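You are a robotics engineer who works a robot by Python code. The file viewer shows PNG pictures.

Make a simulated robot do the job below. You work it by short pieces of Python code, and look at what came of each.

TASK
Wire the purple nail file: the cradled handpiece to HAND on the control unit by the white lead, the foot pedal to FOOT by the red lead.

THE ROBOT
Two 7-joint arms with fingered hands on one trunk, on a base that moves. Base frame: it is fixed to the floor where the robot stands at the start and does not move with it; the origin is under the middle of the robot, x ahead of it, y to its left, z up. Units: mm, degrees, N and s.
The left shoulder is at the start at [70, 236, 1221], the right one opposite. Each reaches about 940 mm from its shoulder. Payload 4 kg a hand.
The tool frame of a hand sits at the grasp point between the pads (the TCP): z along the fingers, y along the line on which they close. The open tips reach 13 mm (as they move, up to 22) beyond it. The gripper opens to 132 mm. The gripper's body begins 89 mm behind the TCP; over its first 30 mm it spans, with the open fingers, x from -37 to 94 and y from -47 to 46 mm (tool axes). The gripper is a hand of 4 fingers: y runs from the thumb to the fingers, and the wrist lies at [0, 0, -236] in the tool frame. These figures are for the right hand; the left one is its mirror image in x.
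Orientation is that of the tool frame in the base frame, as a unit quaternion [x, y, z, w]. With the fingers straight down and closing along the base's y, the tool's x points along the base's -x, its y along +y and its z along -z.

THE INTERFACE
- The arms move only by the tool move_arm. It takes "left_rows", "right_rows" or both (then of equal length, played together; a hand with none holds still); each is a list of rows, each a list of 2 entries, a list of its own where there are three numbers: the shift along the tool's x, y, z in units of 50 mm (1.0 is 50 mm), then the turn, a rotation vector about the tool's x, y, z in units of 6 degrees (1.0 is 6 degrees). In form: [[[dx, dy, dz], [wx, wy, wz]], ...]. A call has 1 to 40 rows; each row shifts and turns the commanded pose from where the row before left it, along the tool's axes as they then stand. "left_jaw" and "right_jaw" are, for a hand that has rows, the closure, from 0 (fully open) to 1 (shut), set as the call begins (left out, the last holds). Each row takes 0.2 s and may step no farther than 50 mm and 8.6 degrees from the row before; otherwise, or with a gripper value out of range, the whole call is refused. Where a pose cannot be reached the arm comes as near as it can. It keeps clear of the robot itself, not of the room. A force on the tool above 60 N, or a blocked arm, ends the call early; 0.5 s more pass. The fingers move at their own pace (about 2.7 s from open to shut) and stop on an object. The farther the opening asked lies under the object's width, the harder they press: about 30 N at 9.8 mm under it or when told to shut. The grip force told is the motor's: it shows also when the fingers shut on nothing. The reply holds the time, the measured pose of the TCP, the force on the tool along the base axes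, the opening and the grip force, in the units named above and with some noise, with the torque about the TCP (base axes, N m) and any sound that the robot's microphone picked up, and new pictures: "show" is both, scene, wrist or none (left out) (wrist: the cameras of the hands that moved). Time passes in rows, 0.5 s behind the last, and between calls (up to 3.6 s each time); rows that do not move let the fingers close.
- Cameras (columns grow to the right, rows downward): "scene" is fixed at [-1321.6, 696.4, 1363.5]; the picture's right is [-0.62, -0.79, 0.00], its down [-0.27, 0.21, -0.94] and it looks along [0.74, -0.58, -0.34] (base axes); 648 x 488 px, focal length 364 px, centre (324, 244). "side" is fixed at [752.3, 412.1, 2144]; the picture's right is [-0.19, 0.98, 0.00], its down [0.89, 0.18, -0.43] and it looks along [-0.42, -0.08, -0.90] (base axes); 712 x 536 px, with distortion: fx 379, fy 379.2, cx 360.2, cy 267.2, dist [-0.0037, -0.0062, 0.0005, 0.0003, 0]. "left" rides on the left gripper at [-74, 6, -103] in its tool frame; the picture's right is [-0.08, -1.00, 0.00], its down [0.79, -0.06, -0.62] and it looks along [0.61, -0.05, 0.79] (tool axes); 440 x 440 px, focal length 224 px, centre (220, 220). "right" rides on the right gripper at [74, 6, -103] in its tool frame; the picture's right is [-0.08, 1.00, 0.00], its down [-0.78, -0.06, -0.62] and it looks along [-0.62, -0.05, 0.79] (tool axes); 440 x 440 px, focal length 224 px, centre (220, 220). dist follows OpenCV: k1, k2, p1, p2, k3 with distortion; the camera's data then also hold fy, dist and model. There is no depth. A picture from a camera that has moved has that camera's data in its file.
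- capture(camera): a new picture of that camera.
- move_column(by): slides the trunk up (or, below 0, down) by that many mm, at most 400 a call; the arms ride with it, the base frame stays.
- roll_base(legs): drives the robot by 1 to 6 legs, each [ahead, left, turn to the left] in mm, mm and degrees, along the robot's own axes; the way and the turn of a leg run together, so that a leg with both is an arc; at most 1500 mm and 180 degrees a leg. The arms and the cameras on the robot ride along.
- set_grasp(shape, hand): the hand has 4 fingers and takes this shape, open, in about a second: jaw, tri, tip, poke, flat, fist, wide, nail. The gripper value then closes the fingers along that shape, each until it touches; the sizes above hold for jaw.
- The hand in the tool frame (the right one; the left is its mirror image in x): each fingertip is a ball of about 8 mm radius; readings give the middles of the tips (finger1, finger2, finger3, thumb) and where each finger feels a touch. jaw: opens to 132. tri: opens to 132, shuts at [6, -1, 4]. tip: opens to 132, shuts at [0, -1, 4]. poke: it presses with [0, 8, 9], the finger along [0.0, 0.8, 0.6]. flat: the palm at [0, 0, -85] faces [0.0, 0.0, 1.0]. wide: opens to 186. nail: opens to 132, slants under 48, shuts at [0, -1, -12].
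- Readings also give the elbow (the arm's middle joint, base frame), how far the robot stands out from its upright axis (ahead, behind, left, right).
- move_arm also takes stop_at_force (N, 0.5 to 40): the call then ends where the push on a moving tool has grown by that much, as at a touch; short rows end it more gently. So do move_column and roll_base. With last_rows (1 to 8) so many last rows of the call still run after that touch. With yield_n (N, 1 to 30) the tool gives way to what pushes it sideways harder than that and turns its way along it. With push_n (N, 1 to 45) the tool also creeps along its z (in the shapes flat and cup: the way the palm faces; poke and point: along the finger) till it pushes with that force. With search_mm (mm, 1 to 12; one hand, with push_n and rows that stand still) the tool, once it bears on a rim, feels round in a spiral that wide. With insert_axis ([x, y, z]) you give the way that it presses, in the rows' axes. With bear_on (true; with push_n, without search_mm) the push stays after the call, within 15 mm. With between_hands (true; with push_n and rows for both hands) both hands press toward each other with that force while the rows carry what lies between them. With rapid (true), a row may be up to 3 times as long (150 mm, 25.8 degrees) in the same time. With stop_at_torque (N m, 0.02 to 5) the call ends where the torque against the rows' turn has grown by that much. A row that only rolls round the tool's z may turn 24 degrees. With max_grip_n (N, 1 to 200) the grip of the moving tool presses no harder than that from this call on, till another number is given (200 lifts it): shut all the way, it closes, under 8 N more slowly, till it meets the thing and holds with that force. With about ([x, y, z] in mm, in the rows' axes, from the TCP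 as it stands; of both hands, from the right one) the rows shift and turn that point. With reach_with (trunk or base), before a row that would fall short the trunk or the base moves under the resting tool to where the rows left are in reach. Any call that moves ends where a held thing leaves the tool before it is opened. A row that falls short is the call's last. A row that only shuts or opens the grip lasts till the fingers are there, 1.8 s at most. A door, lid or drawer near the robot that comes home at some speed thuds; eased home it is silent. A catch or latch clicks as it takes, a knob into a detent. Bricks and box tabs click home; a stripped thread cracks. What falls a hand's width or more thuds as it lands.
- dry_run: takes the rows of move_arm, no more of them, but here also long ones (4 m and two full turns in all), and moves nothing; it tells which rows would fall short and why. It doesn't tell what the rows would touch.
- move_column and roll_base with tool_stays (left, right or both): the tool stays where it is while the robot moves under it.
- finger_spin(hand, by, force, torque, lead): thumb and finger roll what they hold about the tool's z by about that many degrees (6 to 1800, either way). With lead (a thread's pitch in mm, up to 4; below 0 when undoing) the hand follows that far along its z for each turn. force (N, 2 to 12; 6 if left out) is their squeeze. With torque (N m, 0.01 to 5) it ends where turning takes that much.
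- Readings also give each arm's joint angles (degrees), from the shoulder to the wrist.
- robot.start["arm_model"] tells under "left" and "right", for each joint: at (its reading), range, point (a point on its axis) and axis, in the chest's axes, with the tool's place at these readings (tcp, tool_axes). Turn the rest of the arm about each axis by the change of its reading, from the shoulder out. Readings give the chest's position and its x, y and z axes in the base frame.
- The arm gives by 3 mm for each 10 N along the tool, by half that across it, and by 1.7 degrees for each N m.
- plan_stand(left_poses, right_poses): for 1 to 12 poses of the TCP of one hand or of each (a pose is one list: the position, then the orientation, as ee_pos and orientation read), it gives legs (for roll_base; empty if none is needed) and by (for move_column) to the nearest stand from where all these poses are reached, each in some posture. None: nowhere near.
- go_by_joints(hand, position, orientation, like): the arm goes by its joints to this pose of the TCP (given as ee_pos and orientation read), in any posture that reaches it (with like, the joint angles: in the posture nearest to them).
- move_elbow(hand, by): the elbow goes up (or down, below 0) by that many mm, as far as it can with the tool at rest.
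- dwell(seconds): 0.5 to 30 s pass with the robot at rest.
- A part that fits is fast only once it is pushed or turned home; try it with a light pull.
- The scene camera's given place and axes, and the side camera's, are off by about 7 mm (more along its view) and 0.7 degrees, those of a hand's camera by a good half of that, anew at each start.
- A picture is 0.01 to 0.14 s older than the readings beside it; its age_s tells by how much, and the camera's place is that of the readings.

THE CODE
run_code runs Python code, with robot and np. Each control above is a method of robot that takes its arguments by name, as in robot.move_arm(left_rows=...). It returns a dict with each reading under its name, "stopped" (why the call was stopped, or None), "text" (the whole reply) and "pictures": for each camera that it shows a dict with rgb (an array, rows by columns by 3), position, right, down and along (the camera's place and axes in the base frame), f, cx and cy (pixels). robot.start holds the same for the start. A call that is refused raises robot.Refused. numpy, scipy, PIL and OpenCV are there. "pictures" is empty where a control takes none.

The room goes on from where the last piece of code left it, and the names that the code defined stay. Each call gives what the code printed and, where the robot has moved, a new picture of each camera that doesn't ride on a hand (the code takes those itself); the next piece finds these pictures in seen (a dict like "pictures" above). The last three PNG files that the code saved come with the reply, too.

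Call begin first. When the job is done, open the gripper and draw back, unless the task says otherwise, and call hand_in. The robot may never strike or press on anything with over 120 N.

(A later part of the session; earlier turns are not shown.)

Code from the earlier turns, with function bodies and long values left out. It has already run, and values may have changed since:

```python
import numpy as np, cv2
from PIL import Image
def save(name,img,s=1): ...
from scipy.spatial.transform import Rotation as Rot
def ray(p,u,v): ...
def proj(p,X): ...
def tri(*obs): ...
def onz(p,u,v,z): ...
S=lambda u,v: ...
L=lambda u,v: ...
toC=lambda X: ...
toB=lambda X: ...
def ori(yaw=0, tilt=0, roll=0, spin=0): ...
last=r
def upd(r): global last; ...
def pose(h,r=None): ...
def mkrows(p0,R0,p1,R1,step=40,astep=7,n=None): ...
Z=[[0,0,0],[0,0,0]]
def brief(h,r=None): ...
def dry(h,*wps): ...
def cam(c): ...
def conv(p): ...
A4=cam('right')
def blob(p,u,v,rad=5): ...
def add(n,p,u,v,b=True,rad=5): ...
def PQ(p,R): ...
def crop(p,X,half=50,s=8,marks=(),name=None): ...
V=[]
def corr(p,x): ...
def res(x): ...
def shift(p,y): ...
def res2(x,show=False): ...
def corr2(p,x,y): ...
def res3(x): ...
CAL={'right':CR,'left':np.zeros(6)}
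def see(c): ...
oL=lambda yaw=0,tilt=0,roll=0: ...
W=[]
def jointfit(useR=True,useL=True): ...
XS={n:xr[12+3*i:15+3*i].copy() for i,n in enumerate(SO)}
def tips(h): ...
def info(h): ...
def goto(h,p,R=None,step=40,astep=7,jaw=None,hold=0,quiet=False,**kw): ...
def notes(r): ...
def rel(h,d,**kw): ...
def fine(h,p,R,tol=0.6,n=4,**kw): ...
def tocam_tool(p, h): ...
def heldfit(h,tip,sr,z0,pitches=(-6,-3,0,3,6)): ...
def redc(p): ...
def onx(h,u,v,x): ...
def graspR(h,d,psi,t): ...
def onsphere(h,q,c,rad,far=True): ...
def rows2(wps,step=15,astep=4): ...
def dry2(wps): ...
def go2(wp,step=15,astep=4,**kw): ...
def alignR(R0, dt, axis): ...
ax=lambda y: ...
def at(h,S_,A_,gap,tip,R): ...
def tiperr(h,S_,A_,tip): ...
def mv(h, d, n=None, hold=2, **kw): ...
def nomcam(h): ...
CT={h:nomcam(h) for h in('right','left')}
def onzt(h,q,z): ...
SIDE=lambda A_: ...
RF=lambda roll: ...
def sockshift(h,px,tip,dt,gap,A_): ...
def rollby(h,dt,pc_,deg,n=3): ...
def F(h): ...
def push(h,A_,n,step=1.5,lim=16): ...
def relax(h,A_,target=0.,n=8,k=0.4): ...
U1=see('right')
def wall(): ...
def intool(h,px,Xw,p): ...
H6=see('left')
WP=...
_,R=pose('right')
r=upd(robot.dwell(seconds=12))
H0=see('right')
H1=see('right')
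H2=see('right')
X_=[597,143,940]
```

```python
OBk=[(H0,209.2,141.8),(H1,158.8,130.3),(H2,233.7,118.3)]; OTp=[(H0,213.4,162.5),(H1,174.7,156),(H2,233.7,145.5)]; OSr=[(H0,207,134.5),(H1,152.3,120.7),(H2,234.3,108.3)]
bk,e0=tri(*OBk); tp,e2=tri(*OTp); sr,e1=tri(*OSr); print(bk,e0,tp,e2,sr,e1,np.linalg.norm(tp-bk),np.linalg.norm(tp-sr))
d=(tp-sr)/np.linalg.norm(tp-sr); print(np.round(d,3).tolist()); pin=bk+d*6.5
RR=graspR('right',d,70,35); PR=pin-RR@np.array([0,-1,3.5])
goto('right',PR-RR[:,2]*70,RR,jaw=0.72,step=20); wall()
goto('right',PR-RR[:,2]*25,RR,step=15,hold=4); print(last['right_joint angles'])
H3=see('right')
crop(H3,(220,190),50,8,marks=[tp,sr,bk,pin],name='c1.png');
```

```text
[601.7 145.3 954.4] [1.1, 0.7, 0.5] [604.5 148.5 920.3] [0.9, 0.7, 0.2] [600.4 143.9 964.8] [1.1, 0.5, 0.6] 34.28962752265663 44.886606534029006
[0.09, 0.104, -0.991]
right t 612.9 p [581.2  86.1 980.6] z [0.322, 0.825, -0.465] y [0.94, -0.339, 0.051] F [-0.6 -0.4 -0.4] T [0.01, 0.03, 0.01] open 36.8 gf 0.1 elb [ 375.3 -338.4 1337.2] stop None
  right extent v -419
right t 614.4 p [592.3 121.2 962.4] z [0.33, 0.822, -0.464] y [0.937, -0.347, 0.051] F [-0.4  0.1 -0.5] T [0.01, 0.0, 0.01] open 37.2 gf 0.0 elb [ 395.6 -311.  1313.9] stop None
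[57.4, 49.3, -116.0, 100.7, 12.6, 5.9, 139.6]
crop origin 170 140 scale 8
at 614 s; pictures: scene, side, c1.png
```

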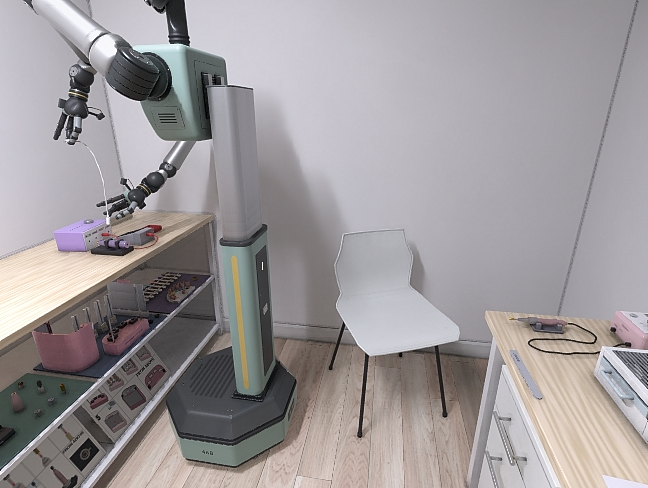

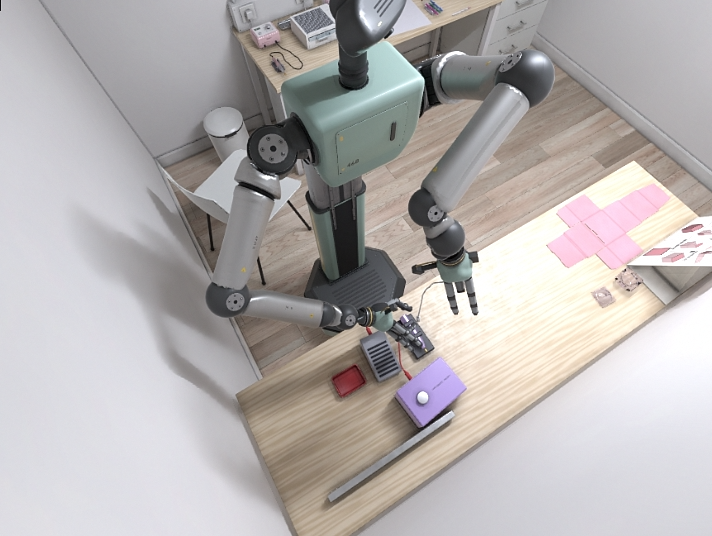

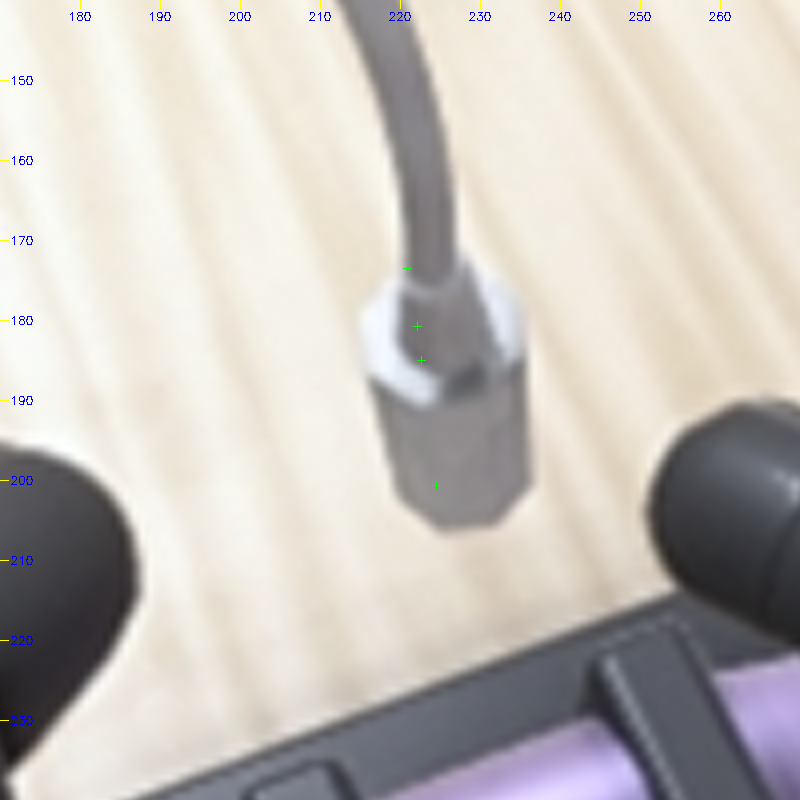

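```python
print(proj(CT['right'],[0,-1,3.6]))
o,dd=ray(CT['right'],218.3,207.3); goalR=o+dd*np.linalg.norm(np.array([0,-1,3.6])-o); print(goalR)
_,R=pose('right'); bt=intool('right',(225.3,181.3),bk,H3); dt=R.T@d; pt=bt+dt*6.5; print(bt,pt,np.round(dt,3).tolist())
mv('right',R@(pt-goalR),n=6,hold=4); brief('right')
H4=see('right'); crop(H4,(218,210),50,8,marks=[proj(CT['right'],goalR),proj(CT['right'],goalR-dt*6.5),proj(CT['right'],goalR+dt*28)],name='c1.png');
```

```text
[217.3 207.4]
[ 0.  -0.4  3.6]
[ 3.6  4.4 27.4] [-1.7  4.4 31.1] [-0.819, -0.002, 0.574]
right t 617.7 p [604.6 141.8 947. ] z [0.33, 0.822, -0.464] y [0.937, -0.347, 0.051] F [-0.1 -0.2  0.5] T [-0.03, -0.01, 0.02] open 37.2 gf 0.1 elb [ 407.5 -292.5 1296.6] stop None
crop origin 168 160 scale 8
at 618 s; pictures: scene, side, c1.png
```

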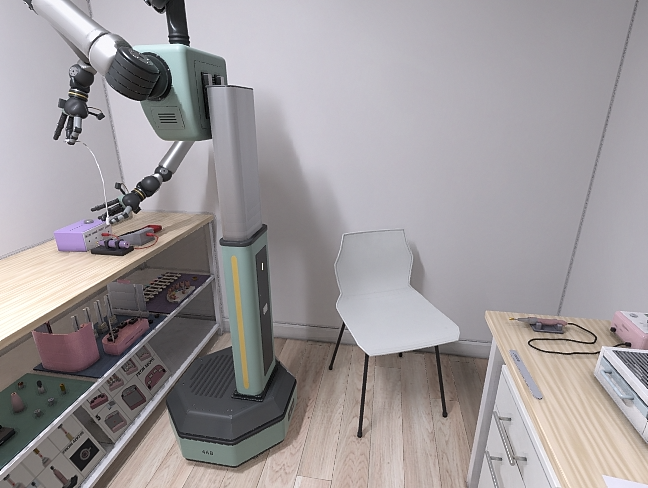

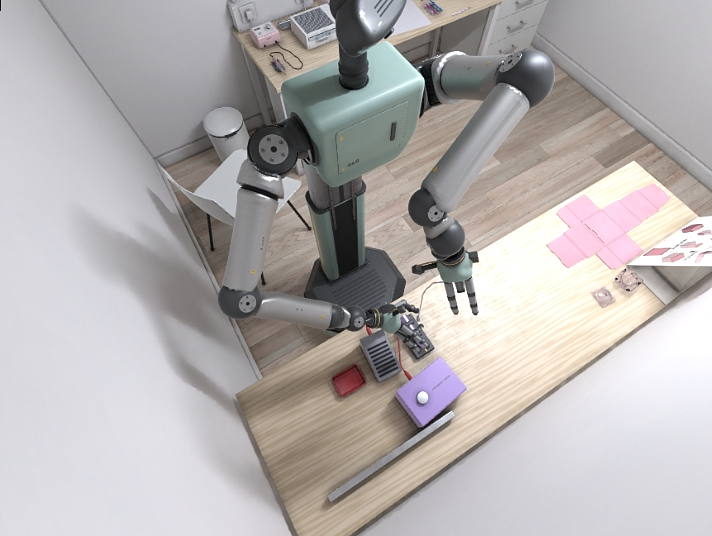

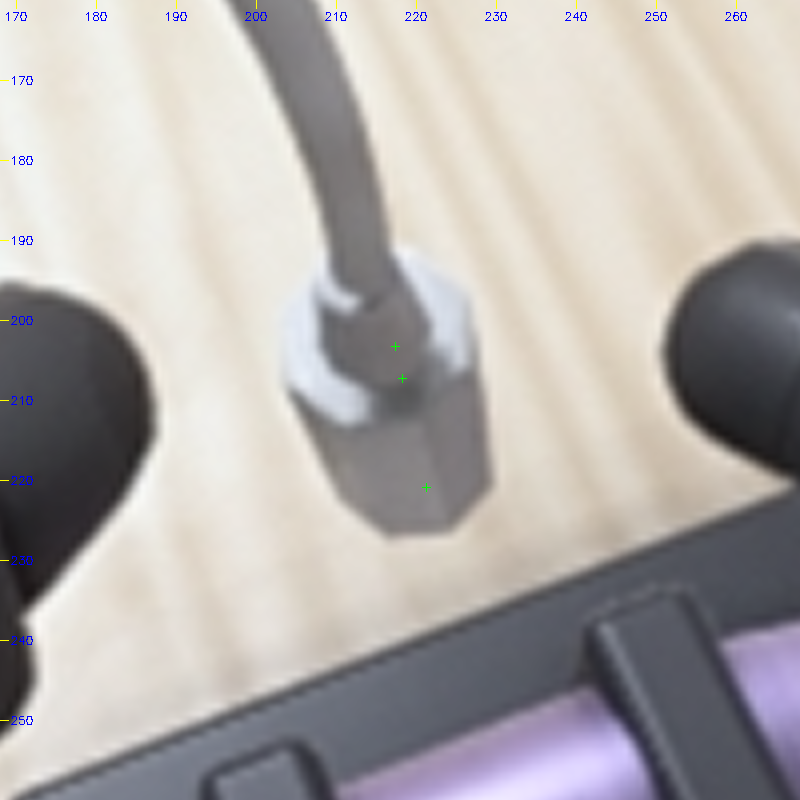

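```python
w=np.array([-0.574,0,-0.819])*4/6/2
r=upd(robot.move_arm(right_rows=[[[0,-0.5/50,0.2/50],list(map(float,w))]]*2+[Z]*4,about=list(map(float,goalR)))); notes(r)
H5=see('right')
r=upd(robot.move_arm(right_rows=[Z]*6,right_jaw=1.0,max_grip_n=20)); brief('right'); notes(r)
r=upd(robot.dwell(seconds=2)); info('right')
H6=see('right'); save('c1.png',np.hstack([crop(H5,(218,210),30,10),crop(H6,(218,210),30,10)]))
```

```text
right t 621.7 p [603.2 142.3 947.9] z [0.365, 0.808, -0.463] y [0.929, -0.35, 0.12] F [-0.4  1.  -0.1] T [0.0, 0.0, 0.01] open 9.8 gf 19.7 elb [ 403.4 -292.9 1293.2] stop None
  tips [[22.1, 78.2, 2.6], [-0.8, 10.7, 4.7], [-21.9, 77.7, 3.4], [0.3, -14.0, 2.8]] touch [None, [0.5, 4.5, 4.4], None, [-0.6, -8.2, 3.4]] []
crop origin 188 180 scale 10
crop origin 188 180 scale 10
at 624 s; pictures: scene, side, c1.png
```

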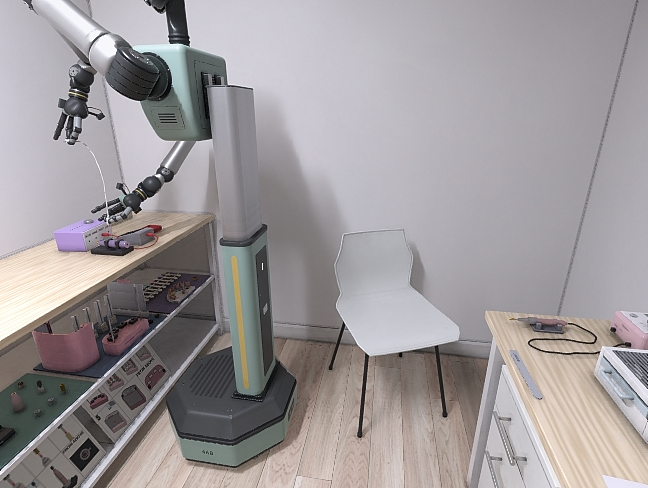

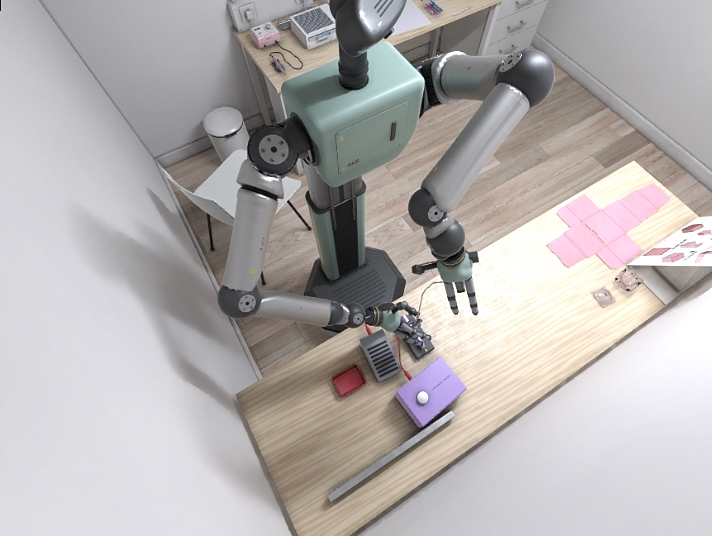

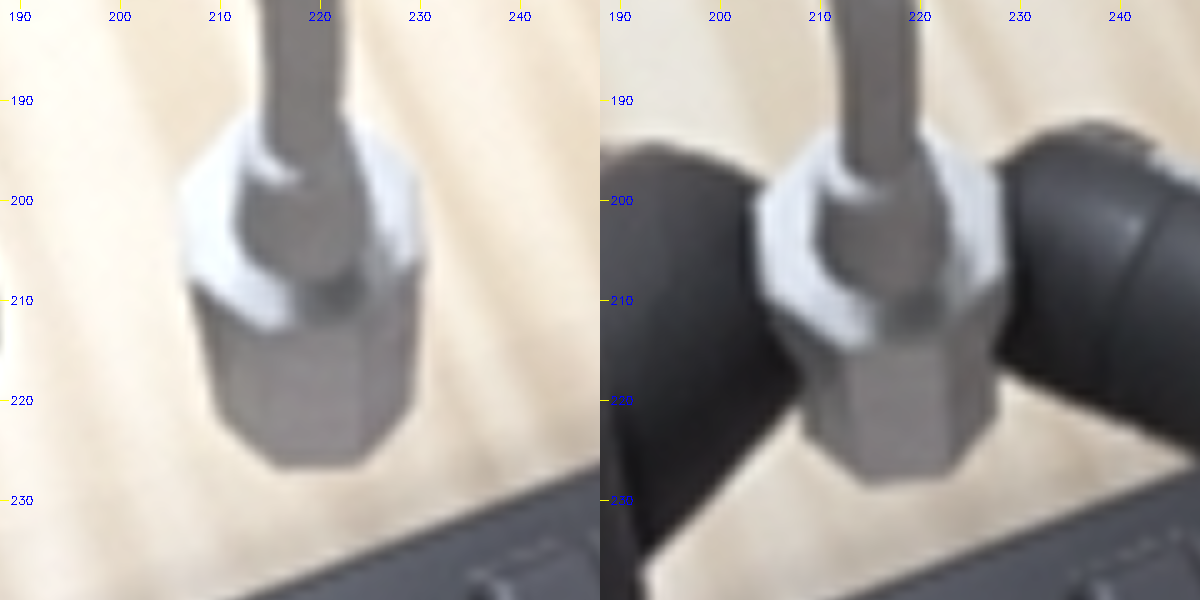

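```python
pcR=np.array([0,-1.5,3.8])
bR=onsphere('right',(216,203.5),pcR,6.5,False); fR=onsphere('right',(218,218.7),pcR,21.5)
dRw=(fR-bR)/np.linalg.norm(fR-bR); tipRw=fR+dRw*9; print(bR,fR,np.round(dRw,3).tolist(),np.degrees(np.arctan2(dRw[2],-dRw[0])),np.degrees(np.arcsin(dRw[1])))
XU={}
for n in['DC','HAND','LAMP']:
    ob=[]
    for p in[U1,H0,H2]:
        q=proj(p,XS[n]+[4,-2,0])
        if n=='LAMP' and p is not U1: continue
        ob.append((p,)+blob(p,q[0]-.5,q[1]-.5,4))
    pts=[onz(*o,842) for o in ob]; XU[n]=np.mean(pts,0); print(n,XU[n],np.array(pts)[:,:2].tolist() and np.round(np.array(pts)[:,:2],1).tolist())
print('yaw',np.degrees(np.arctan2(XU['LAMP'][0]-XU['DC'][0],XU['DC'][1]-XU['LAMP'][1])))
a4=corr(A4,CAL['right']); w3=corr(W[3],CAL['left']); v1=corr(V[1],CAL['right']); v2=corr(V[2],CAL['right'])
print('ring2 top',tri((a4,324,63),(v1,260,36),(v2,136,107)),'cone end',tri((a4,304,129),(v1,255,99),(v2,180,142)))
```

```text
[ 5.2 -1.2 -0. ] [-17.8  -2.2  15.9] [-0.822, -0.037, 0.568] 34.62476439179309 -2.1480375532181677
DC [735.7 119.5 842. ] [[737.3, 118.9], [736.4, 120.2], [733.5, 119.4]]
HAND [740.3  76.3 842. ] [[742.0, 75.8], [741.1, 76.7], [738.0, 76.5]]
LAMP [750.4 -10.8 842. ] [[750.4, -10.8]]
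yaw 6.438204445785872
ring2 top (array([636.8, 134. , 843. ]), [2.7, 2.3, 0.7]) cone end (array([682.7, 130. , 843.1]), [1.2, 1.0, 0.2])
at 624 s; pictures: none, as the robot has not moved
```

```python
XU['HAND']=np.array([742.6,76.2,842.]); YU=5.7; AU=ax(YU)
def boxd(P,c,half,yaw=0):
    q=(P-c)@Rot.from_euler('z',yaw,degrees=True).as_matrix(); q=np.abs(q)-half
    return np.linalg.norm(np.maximum(q,0),axis=1)+np.minimum(q.max(1),0)
def segd(P,a,b):
    a=np.array(a,float);b=np.array(b,float);t=np.clip((P-a)@(b-a)/((b-a)@(b-a)),0,1); return np.linalg.norm(P-a-t[:,None]*(b-a),axis=1),t
def obst(P):
    o={}
    o['unit']=boxd(P,XU['HAND']+AU*64-SIDE(AU)*21.85+[0,0,2],np.array([64,91,44]),YU)
    o['cradle']=boxd(P,np.array([628,130.5,810.5]),np.array([71,36,10.5]))
    o['ring']=np.minimum(boxd(P,np.array([637,131,841]),np.array([8,19,20])),boxd(P,np.array([585,131,841]),np.array([8,19,20])))
    o['hp']=segd(P,[564,131,841.5],[645,131,841.5])[0]-14
    dd,t=segd(P,[645,131,841.5],[683,131,841.5]); o['cone']=dd-(14-9*t)
    o['bit']=segd(P,[683,131,841.5],[696,131,841.5])[0]-2.5
    o['red']=segd(P,[745,32.6,842],[712,29.5,842])[0]-7
    o['pedal']=np.minimum(boxd(P,np.array([567,-3,828.5]),np.array([20,44,28.5]),-5.3),np.maximum(boxd(P,np.array([622,-8,828.5]),np.array([75,44,28.5]),-5.3),(P[:,2]-(859-(P[:,0]-587)*0.33))*0.95))
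    return o
def handpts(h):
    sg=1 if h=='right' else -1
    ch={'rear':[(23,78,3.5,8),(23,67,-23,11),(23,56,-51,12),(23,35,-92,13)],'rearnail':[(23,78,3.5,1),(23,82,13,2)],'front':[(-23,78,3.5,8),(-23,67,-23,11),(-23,56,-51,12),(-23,35,-92,13)],'frontnail':[(-23,78,3.5,1),(-23,82,13,2)],
        'mid':[(0,10,4,8),(0,26,-11,11),(0,39,-41,12),(0,35,-92,13)],'thumb':[(0,-14,3,9),(0,-23,-17,13),(0,-43,-41,15),(0,-30,-92,16)],'cam':[(80,6,-106,22),(30,0,-125,10)],'body':[(0,0,-120,48),(0,0,-236,45)]}
    out={}
    for n,c in ch.items():
        c=np.array(c,float); c[:,0]*=sg
        out[n]=np.vstack([np.linspace(c[i],c[i+1],8) for i in range(len(c)-1)])
    return out
def clear(h,p,R,k=4):
    res=[]
    for n,c in handpts(h).items():
        P=p+c[:,:3]@R.T
        for m,dv in obst(P).items(): res.append((round(float((dv-c[:,3]).min()),1),n,m))
    return sorted(res)[:k]
RH=lambda roll: alignR(ori(YU,35,roll),dRw,AU)
for gap in[20,8,0,-9]:
    for roll in[5,10,15,20,25]:
        print(gap,roll,clear('right',at('right',XU['HAND'],AU,gap,tipRw,RH(roll)),RH(roll)))
```

```text
20 5 [(-11.0, 'rear', 'cone'), (-10.3, 'rear', 'hp'), (-9.4, 'rear', 'ring'), (5.5, 'rearnail', 'cradle')]
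20 10 [(-6.6, 'rear', 'cone'), (-6.4, 'rear', 'ring'), (-6.0, 'rear', 'hp'), (6.5, 'rearnail', 'cone')]
20 15 [(-2.8, 'rear', 'ring'), (-2.0, 'rear', 'cone'), (-1.5, 'rear', 'hp'), (7.9, 'cam', 'pedal')]
20 20 [(1.2, 'rear', 'ring'), (2.9, 'rear', 'cone'), (3.2, 'rear', 'hp'), (6.2, 'cam', 'pedal')]
20 25 [(4.6, 'cam', 'pedal'), (5.5, 'rear', 'ring'), (6.0, 'thumb', 'pedal'), (8.0, 'rear', 'cone')]
8 5 [(-7.4, 'rear', 'cone'), (-2.6, 'rear', 'hp'), (-0.1, 'rear', 'ring'), (5.5, 'rearnail', 'cradle')]
8 10 [(-3.1, 'rear', 'cone'), (1.4, 'rear', 'hp'), (3.1, 'rear', 'ring'), (6.8, 'thumb', 'red')]
8 15 [(1.5, 'rear', 'cone'), (4.7, 'thumb', 'red'), (5.6, 'rear', 'hp'), (6.3, 'rear', 'ring')]
8 20 [(3.0, 'thumb', 'red'), (6.3, 'rear', 'cone'), (6.7, 'cam', 'pedal'), (9.8, 'rear', 'ring')]
8 25 [(1.3, 'thumb', 'red'), (4.8, 'cam', 'pedal'), (9.8, 'thumb', 'pedal'), (11.2, 'rear', 'cone')]
0 5 [(-5.0, 'rear', 'cone'), (2.6, 'rear', 'bit'), (3.6, 'rear', 'hp'), (5.4, 'thumb', 'red')]
0 10 [(-0.7, 'rear', 'cone'), (2.9, 'thumb', 'red'), (5.0, 'rear', 'bit'), (7.1, 'rear', 'hp')]
0 15 [(0.1, 'thumb', 'red'), (3.8, 'rear', 'cone'), (7.5, 'front', 'unit'), (8.3, 'rear', 'bit')]
0 20 [(-2.4, 'thumb', 'red'), (6.8, 'front', 'unit'), (7.0, 'cam', 'pedal'), (8.5, 'rear', 'cone')]
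0 25 [(-4.7, 'thumb', 'red'), (5.0, 'cam', 'pedal'), (6.7, 'front', 'unit'), (8.7, 'frontnail', 'unit')]
-9 5 [(-2.3, 'rear', 'cone'), (0.6, 'rear', 'bit'), (2.5, 'front', 'unit'), (3.7, 'thumb', 'red')]
-9 10 [(0.6, 'thumb', 'red'), (1.0, 'front', 'unit'), (1.8, 'rear', 'cone'), (4.3, 'rear', 'bit')]
-9 15 [(-2.6, 'thumb', 'red'), (-0.5, 'front', 'unit'), (6.0, 'rear', 'cone'), (6.4, 'frontnail', 'unit')]
-9 20 [(-6.0, 'thumb', 'red'), (-2.0, 'front', 'unit'), (4.2, 'frontnail', 'unit'), (7.6, 'cam', 'pedal')]
-9 25 [(-9.4, 'thumb', 'red'), (-2.3, 'front', 'unit'), (1.8, 'frontnail', 'unit'), (5.3, 'cam', 'pedal')]
at 624 s; pictures: none, as the robot has not moved
```

```python
P20=at('right',XU['HAND'],AU,20,tipRw,RH(22))
WP=[(([600,270,1150],oL(70,10)),([620,100,975],ori(-80,-25))),
    (([550,270,1020],oL(85,5)),([660,70,950],ori(-30,20,10))),
    (([520,245,935],oL(90,0)),(P20+[0,0,40],RH(22)))]
a,b=rows2(WP+[(([520,245,935],oL(90,0)),(P20,RH(22))),(([520,245,935],oL(90,0)),(at('right',XU['HAND'],AU,-10,tipRw,RH(10)),RH(10)))],60,12)
t=robot.dry_run(left_rows=a,right_rows=b)['text']; print(t)
if t.startswith('every'):
    for w in WP:
        r=go2(w); wall()
        if r['stopped'] or 'out of reach' in r['text']: break
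    info('left');info('right'); r=upd(robot.dwell(seconds=1))
    N1=see('right'); save('c1.png',N1['rgb'],2); crop(cam('scene'),(115,210),60,6,name='c2.png')
```

```text
every row is in reach
left fingertips at the last pose, as now bent (base frame): [[292.0, 568.0, 931.0], [226.0, 539.0, 930.0], [268.0, 608.0, 935.0], [208.0, 523.0, 933.0]]
right fingertips at the last pose, as now bent (base frame): [[409.0, 579.0, 843.0], [475.0, 551.0, 842.0], [437.0, 605.0, 869.0], [493.0, 534.0, 839.0]]
left t 626.8 p [ 600.4  271.7 1150.2] z [0.064, 0.165, -0.984] y [0.938, -0.347, 0.003] F [1.6 0.1 1.5] T [0.03, 0.02, -0.01] open 10.1 gf 20.5 elb [ 508.   460.8 1599. ] stop None
right t 626.8 p [620.2 100.2 974.1] z [-0.072, 0.421, -0.904] y [0.985, 0.17, 0.0] F [-0.8  0.5 -0.1] T [0.05, 0.04, 0.02] open 9.6 gf 19.8 elb [ 506.3 -222.8 1424.3] stop None
  right extent v -304
left t 631.3 p [ 549.8  270.2 1019. ] z [0.005, 0.086, -0.996] y [0.996, -0.086, -0.002] F [-0.   0.1  0. ] T [-0.02, 0.01, 0.0] open 10.1 gf 20.1 elb [ 528.6  504.8 1433.6] stop None
right t 631.3 p [660.8  69.9 951. ] z [0.379, -0.032, -0.925] y [0.488, 0.856, 0.17] F [ 0.8 -0.  -0.8] T [0.01, -0.03, -0.01] open 9.6 gf 19.9 elb [ 534.  -147.3 1418. ] stop None
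  right extent v -221
left t 634.4 p [518.4 242.2 935. ] z [0.005, -0.002, -1.0] y [1.0, -0.003, 0.005] F [0.1 0.  0. ] T [0.01, 0.0, -0.02] open 10.1 gf 20.4 elb [ 517.1  505.  1359.2] stop None
right t 634.4 p [688.7  70.7 883.9] z [0.533, 0.384, -0.754] y [-0.127, 0.917, 0.378] F [-0.4  0.2  0.7] T [-0.02, 0.03, 0.06] open 9.6 gf 19.8 elb [ 476.1 -236.4 1339.3] stop None
  right extent v -318
  tips [[-22.8, 78.3, 3.6], [0.0, 8.7, 4.5], [22.8, 87.3, 0.1], [-0.5, -15.1, 2.1]] touch [None, [-0.4, 5.5, 3.7], None, [-0.1, -8.4, 3.4]] []
  tips [[22.1, 78.2, 2.6], [-0.8, 10.7, 4.7], [-21.9, 77.7, 3.4], [0.3, -14.0, 2.8]] touch [None, [-0.2, 4.9, 4.1], None, [-0.7, -8.2, 3.0]] []
crop origin 55 150 scale 6
at 635 s; pictures: scene, side, c1.png, c2.png
```

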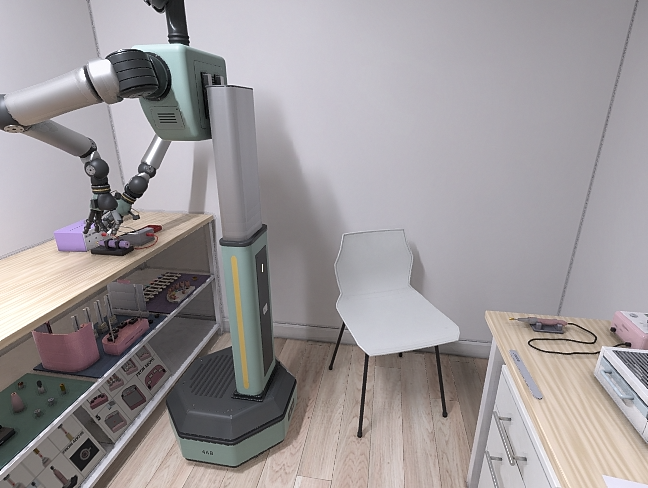

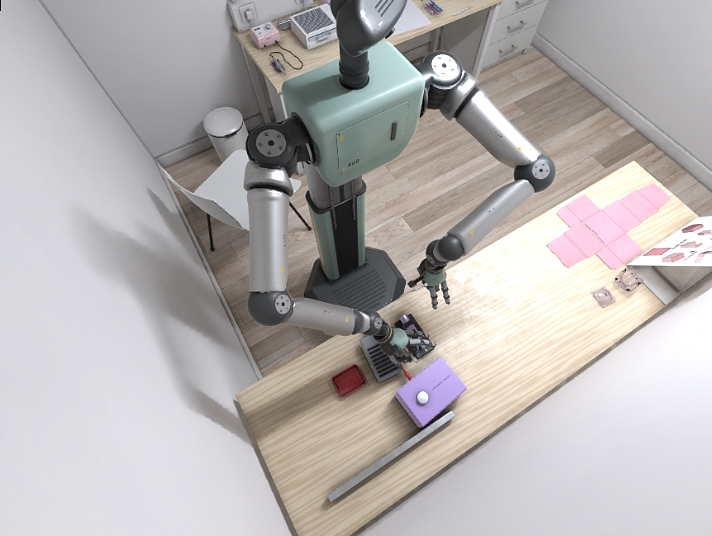

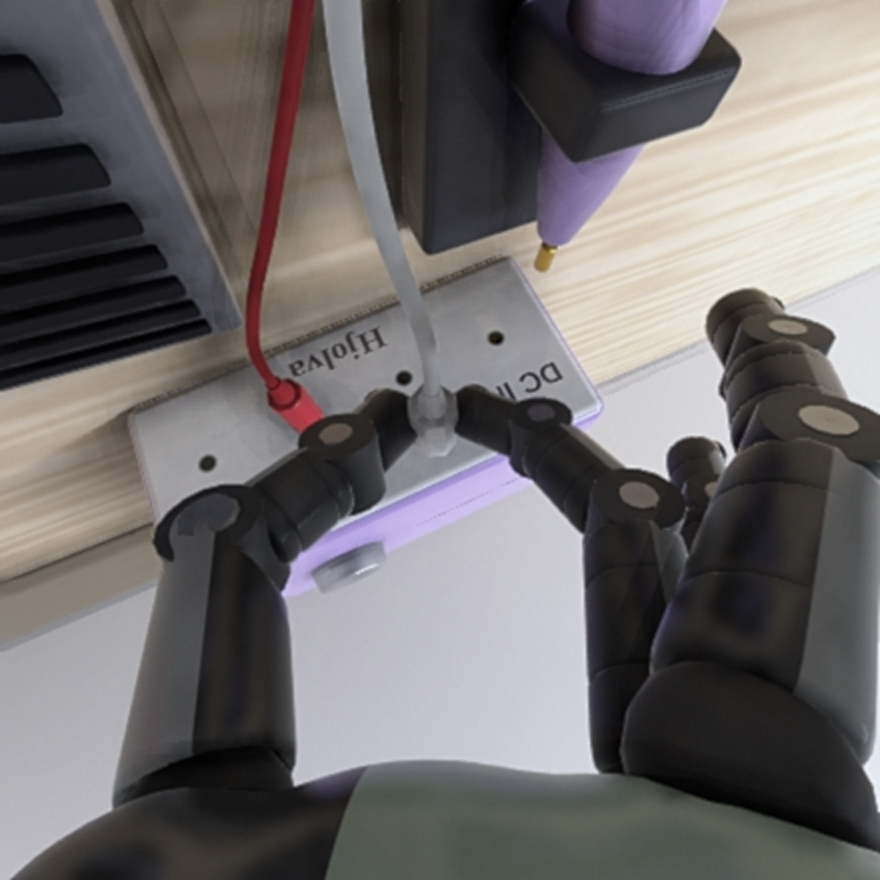

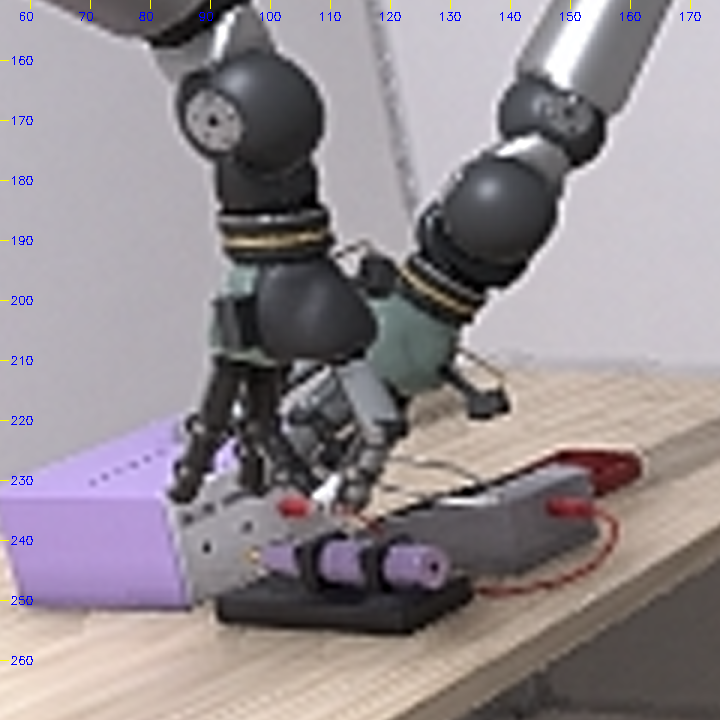

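```python
brief('right'); brief('left')
print(P20, pcR, dRw, tipRw, AU, XU)
```

```text
right t 635.4 p [688.7  70.8 883.9] z [0.533, 0.384, -0.754] y [-0.127, 0.917, 0.378] F [1.2 1.3 0.1] T [-0.03, -0.02, 0.0] open 9.6 gf 20.2 elb [ 476.1 -236.4 1339.3] stop None
left t 635.4 p [518.5 242.3 935. ] z [0.005, -0.002, -1.0] y [1.0, -0.003, 0.005] F [0.1 0.  0.5] T [-0.0, 0.04, 0.02] open 10.1 gf 20.1 elb [ 517.1  505.  1359.2] stop None
[690.1  71.1 845.2] [ 0.  -1.5  3.8] [-0.8 -0.   0.6] [-25.2  -2.6  21. ] [1.  0.1 0. ] {'DC': array([735.7, 119.5, 842. ]), 'HAND': array([742.6,  76.2, 842. ]), 'LAMP': array([750.4, -10.8, 842. ])}
at 635 s; pictures: none, as the robot has not moved
```

```python
p,R=pose('right')
print(clear('right',P20,RH(22)))
r=mv('right',[0,0,-25],n=6,hold=2,stop_at_force=3); brief('right'); 
r=mv('right',[0,0,P20[2]-pose('right')[0][2]],n=5,hold=3,stop_at_force=3); brief('right'); print(r.get('right_touch'))
tiperr('right',XU['HAND'],AU,tipRw)
N2=see('right'); save(N2,'a.png') if False else None
Image.fromarray(cv2.resize(N2['rgb'],None,fx=2,fy=2,interpolation=cv2.INTER_CUBIC)).save('a.png')
crop(N2,XU['HAND'],50,8,marks=[XU['HAND']],name='b.png'); wall()
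```

```text
[(2.9, 'rear', 'ring'), (4.9, 'rear', 'cone'), (5.1, 'rear', 'hp'), (5.6, 'cam', 'pedal')]
right t 637.2 p [688.7  70.1 860.3] z [0.533, 0.384, -0.754] y [-0.127, 0.917, 0.378] F [-0.3  0.9 -0.3] T [-0.01, -0.06, 0.02] open 9.6 gf 19.9 elb [ 456.4 -237.5 1308.4] stop None
right t 639.1 p [689.2  71.2 844.5] z [0.533, 0.384, -0.754] y [-0.127, 0.917, 0.378] F [-0.5  0.6 -0.3] T [0.01, 0.0, 0.02] open 9.6 gf 20.8 elb [ 455.4 -229.5 1297.9] stop None
[None, [0.4, 5.0, 4.0], None, [-0.2, -8.2, 2.9]]
  tip along/left/up [-20.9   0.1  -0.7]
crop origin 172 180 scale 8
  right extent v -313
at 639 s; pictures: scene, side, a.png, b.png
```

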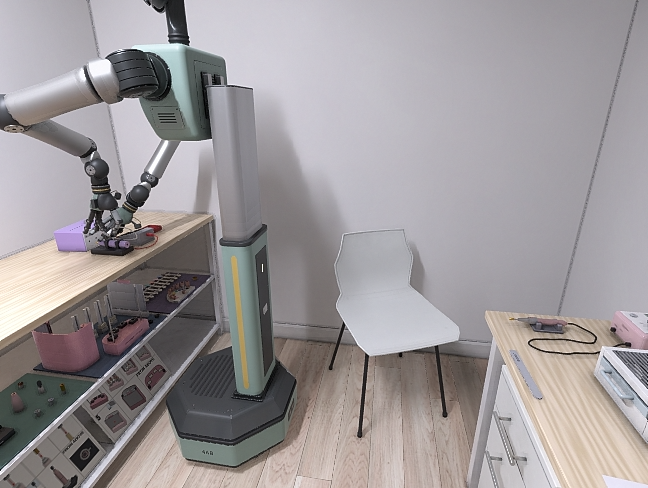

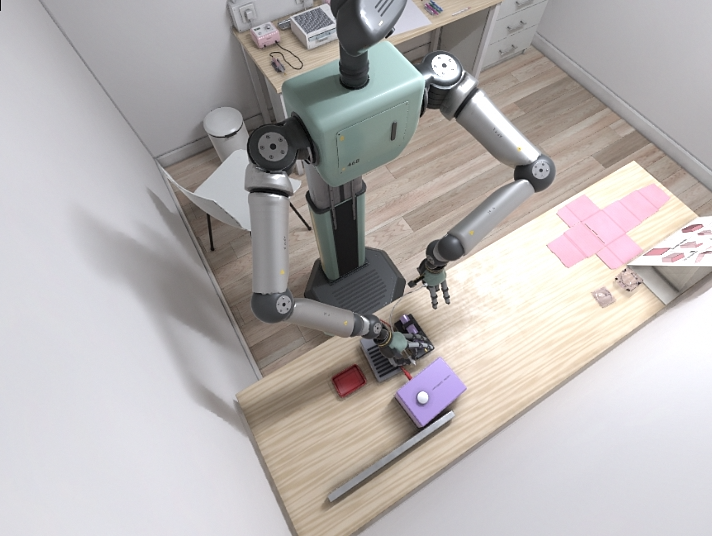

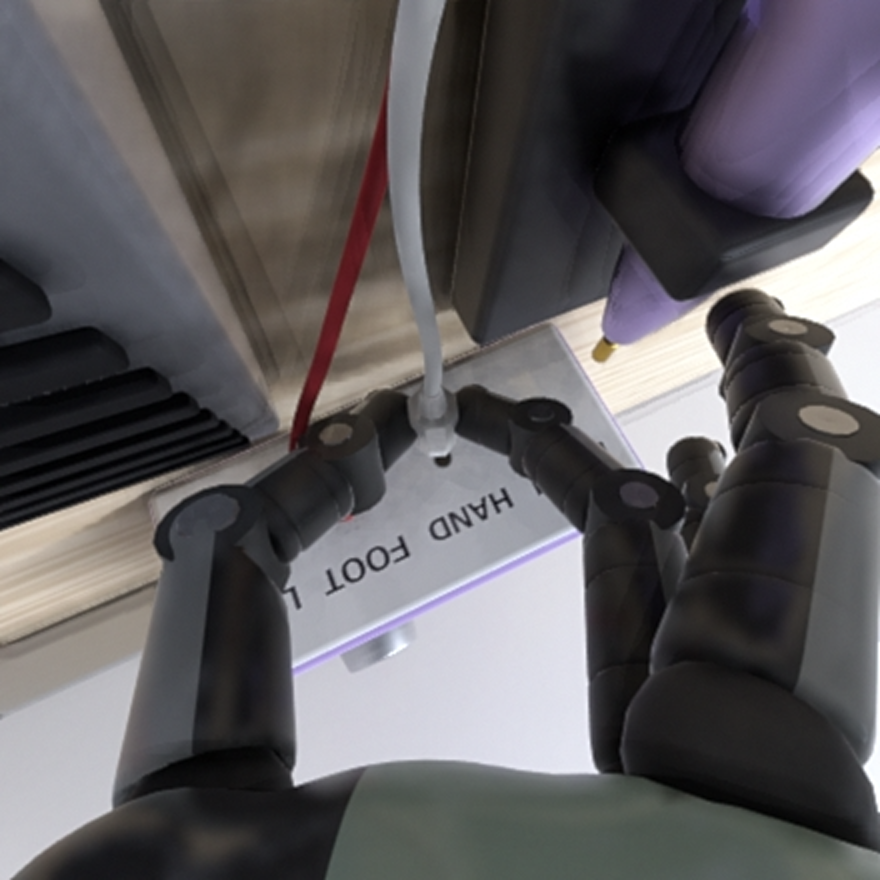

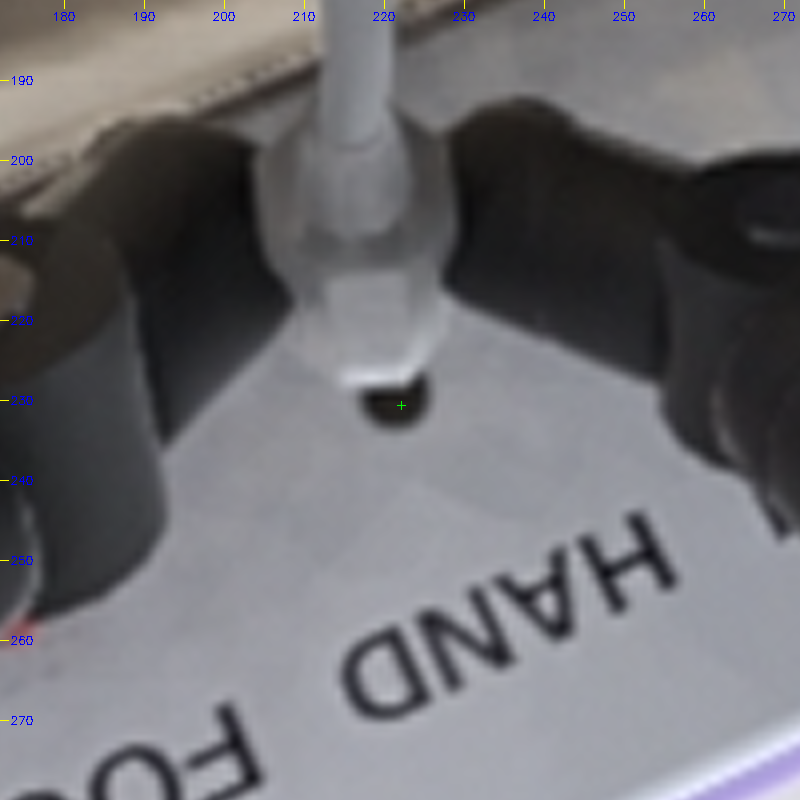

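```python
e=sockshift('right',(221.3,229.5),tipRw,dRw,20.7,AU)
print(pose('right')[1]@dRw, AU)
for gap,roll in [(20,22),(14,19),(8,15),(4,14),(0,13),(-5,11),(-9,10)]:
    R=RH(roll); p=at('right',XU['HAND'],AU,gap,tipRw,R); print(gap,roll,p,clear('right',p,R))
print(tips('right'))
```

```text
axis pixel [219.5 229.9] shift left/up 1.4 0.4
[1.  0.1 0. ] [1.  0.1 0. ]
20 22 [690.1  71.1 845.2] [(2.9, 'rear', 'ring'), (4.9, 'rear', 'cone'), (5.1, 'rear', 'hp'), (5.6, 'cam', 'pedal')]
14 19 [696.1  71.9 845.2] [(3.6, 'rear', 'cone'), (4.5, 'rear', 'ring'), (5.4, 'rear', 'hp'), (6.8, 'cam', 'pedal')]
8 15 [702.   72.7 845.2] [(1.5, 'rear', 'cone'), (4.7, 'thumb', 'red'), (5.6, 'rear', 'hp'), (6.3, 'rear', 'ring')]
4 14 [706.   73.1 845.2] [(1.7, 'rear', 'cone'), (2.8, 'thumb', 'red'), (7.4, 'rear', 'hp'), (8.6, 'rear', 'bit')]
0 13 [710.   73.6 845.2] [(1.2, 'thumb', 'red'), (2.0, 'rear', 'cone'), (7.0, 'rear', 'bit'), (7.9, 'front', 'unit')]
-5 11 [714.9  74.2 845.1] [(0.6, 'thumb', 'red'), (1.6, 'rear', 'cone'), (4.0, 'front', 'unit'), (4.9, 'rear', 'bit')]
-9 10 [718.9  74.7 845.1] [(0.6, 'thumb', 'red'), (1.0, 'front', 'unit'), (1.8, 'rear', 'cone'), (4.3, 'rear', 'bit')]
[[662.1 146.3 860.2]
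 [691.   82.8 845.4]
 [699.4 141.5 883.1]
 [692.2  59.5 836.9]]
at 639 s; pictures: none, as the robot has not moved
```

```python
S_=SIDE(AU)
mv('right',S_*1.1+np.array([0,0,0.4])+AU*6,n=3,hold=2,stop_at_force=3); brief('right')
rollby('right',dRw,pcR,-3)
N3=see('right'); crop(N3,(220,220),40,10,name='a.png'); tiperr('right',XU['HAND'],AU,tipRw)
rollby('right',dRw,pcR,-2)
mv('right',AU*6,n=3,hold=2,stop_at_force=3); brief('right')
rollby('right',dRw,pcR,-2)
N4=see('right'); tiperr('right',XU['HAND'],AU,tipRw)
Image.fromarray(cv2.resize(N4['rgb'],None,fx=2,fy=2,interpolation=cv2.INTER_CUBIC)).save('b.png')
print(last.get('right_touch'), clear('right',*pose('right')))
```

```text
right t 640.4 p [695.5  72.9 844.5] z [0.533, 0.384, -0.754] y [-0.127, 0.917, 0.378] F [0.1 0.1 0.2] T [0.06, 0.03, -0.02] open 9.6 gf 19.7 elb [ 457.2 -228.4 1294.2] stop None
right t 641.5 p [695.7  72.7 845.4] z [0.537, 0.345, -0.77] y [-0.131, 0.936, 0.328] F [ 0.1  0.7 -0.3] T [-0.01, -0.02, 0.0] open 9.6 gf 20.0 elb [ 461.9 -223.2 1298.7] stop None
crop origin 180 180 scale 10
  tip along/left/up [-14.3   0.9   0.2]
right t 642.8 p [694.1  72.9 843.6] z [0.538, 0.318, -0.781] y [-0.13, 0.946, 0.296] F [ 0.9 -0.2 -0.6] T [-0.01, -0.04, 0.03] open 9.6 gf 19.0 elb [ 461.3 -219.7 1300.6] stop None
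right t 644.0 p [700.7  73.8 843.4] z [0.538, 0.32, -0.78] y [-0.133, 0.946, 0.297] F [-0.1 -0.1  1.2] T [0.03, 0.02, -0.04] open 9.6 gf 20.2 elb [ 464.3 -218.7 1296.8] stop None
right t 645.1 p [702.7  74.3 843.7] z [0.54, 0.289, -0.79] y [-0.129, 0.957, 0.261] F [0.7 0.2 0.5] T [0.01, -0.02, 0.0] open 9.6 gf 19.5 elb [ 468.8 -214.  1297.9] stop None
  tip along/left/up [-7.2  1.4 -1.6]
[None, [0.3, 4.8, 4.1], None, [0.3, -8.0, 3.4]] [(1.5, 'rear', 'cone'), (4.4, 'thumb', 'red'), (5.5, 'rear', 'hp'), (6.3, 'rear', 'ring')]
at 645 s; pictures: scene, side, a.png, b.png
```

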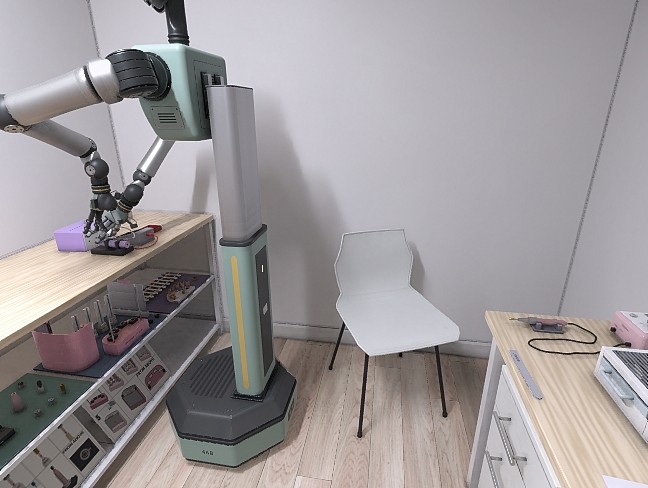

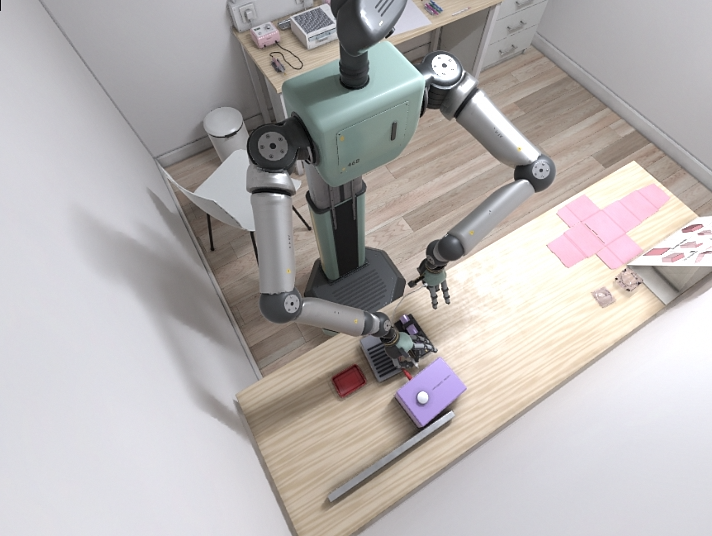

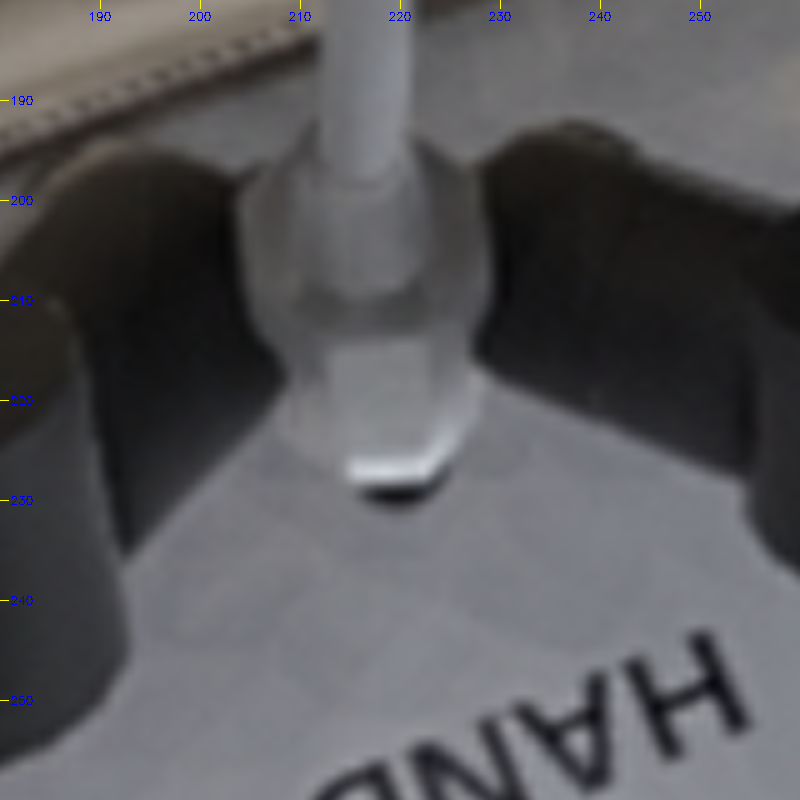

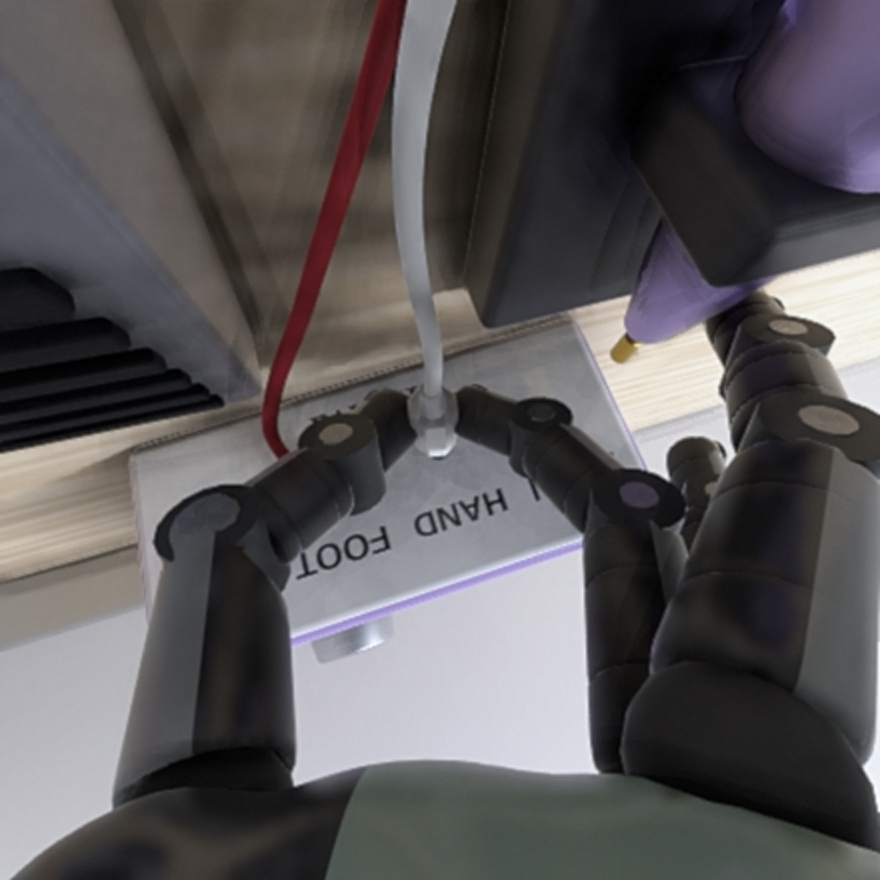

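```python
def rect(pic,S0,A_,w=45,hh=35,s=6):
    sd=SIDE(A_); xs=np.arange(-w*s,w*s)/s; ys=np.arange(-hh*s,hh*s)/s
    X,Y=np.meshgrid(xs,ys); P=S0+(-X[...,None])*sd+(-Y[...,None])*np.array([0,0,1.])
    d=P-pic['position']; a=d@pic['along']
    mx=(pic['cx']+pic['f']*(d@pic['right'])/a).astype(np.float32); my=(pic['cy']+pic['f']*(d@pic['down'])/a).astype(np.float32)
    return cv2.remap(pic['rgb'],mx,my,cv2.INTER_CUBIC)
def onplane(pic,px,S0,A_):
    o,dd=ray(pic,*px); return o+dd*((S0-o)@A_)/(dd@A_)
ims=[rect(n,XU['HAND'],AU) for n in (N2,N3,N4)]
Image.fromarray(np.vstack(ims)).save('a.png')
g=[cv2.cvtColor(i,cv2.COLOR_RGB2GRAY) for i in ims]
print('N2 socket',onplane(N2,(221.3,229.5),XU['HAND'],AU)-XU['HAND'],'N3',onplane(N3,(219.7,226.2),XU['HAND'],AU)-XU['HAND'])
sockshift('right',(219.7,226.2),tipRw,dRw,14.3,AU)
```

```text
N2 socket [ 0.  -0.3 -1.2] N3 [-0.   0.4 -1.7]
  axis pixel [219.2 227.8] shift left/up 0.8 -1.1
at 645 s; pictures: a.png
```

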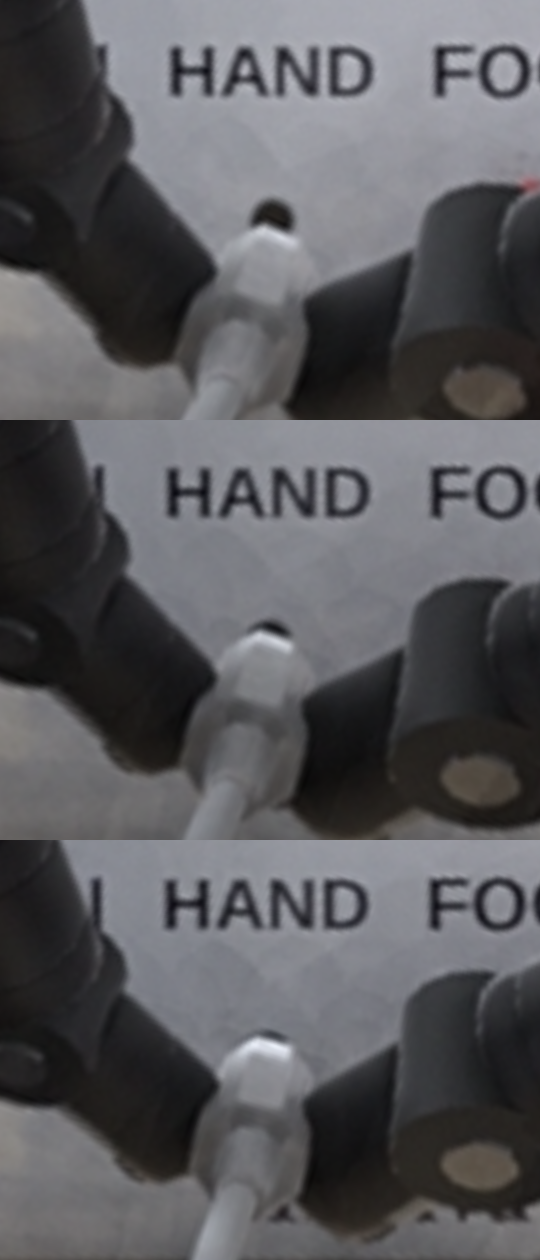

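```python
def locate(pic,S0=None):
    S0=XU['HAND'] if S0 is None else S0
    im=cv2.cvtColor(rect(pic,S0,AU),cv2.COLOR_RGB2GRAY); T=g[0][30:115,155:385]
    res=cv2.matchTemplate(im,T,cv2.TM_CCOEFF_NORMED); _,mxv,_,loc=cv2.minMaxLoc(res)
    dx,dy=(loc[0]-155)/6,(loc[1]-30)/6
    Sx=S0+SIDE(AU)*(-0.3-dx)+np.array([0,0,-1.3-dy]); q=proj(pic,Sx); print('match',round(mxv,2),'socket px',q); return q
for n,gap in ((N2,20.7),(N3,14.5),(N4,8.3)):
    q=locate(n); o,dd=ray(CT['right'],*q); c=tipRw+dRw*gap; Sx=o+dd*((c-o)@dRw)/(dd@dRw); e=pose('right')[1]@(Sx-c); print(proj(CT['right'],c),e@SIDE(AU),e[2])
crop(N4,(220,220),25,16,name='a.png',marks=[q,proj(CT['right'],tipRw),proj(CT['right'],tipRw-9*dRw),proj(CT['right'],pcR)]);
```

```text
match 1.0 socket px [221.2 229.4]
[219.5 229.9] 1.4273618285080791 0.08991293137738185
match 0.99 socket px [219.6 226.6]
[219.2 227.8] 0.5763004951966993 -0.8833083915240689
match 0.99 socket px [219.1 225.2]
[218.9 225.7] 0.22909091381299748 -0.3342946863984257
crop origin 195 195 scale 16
at 645 s; pictures: a.png
```

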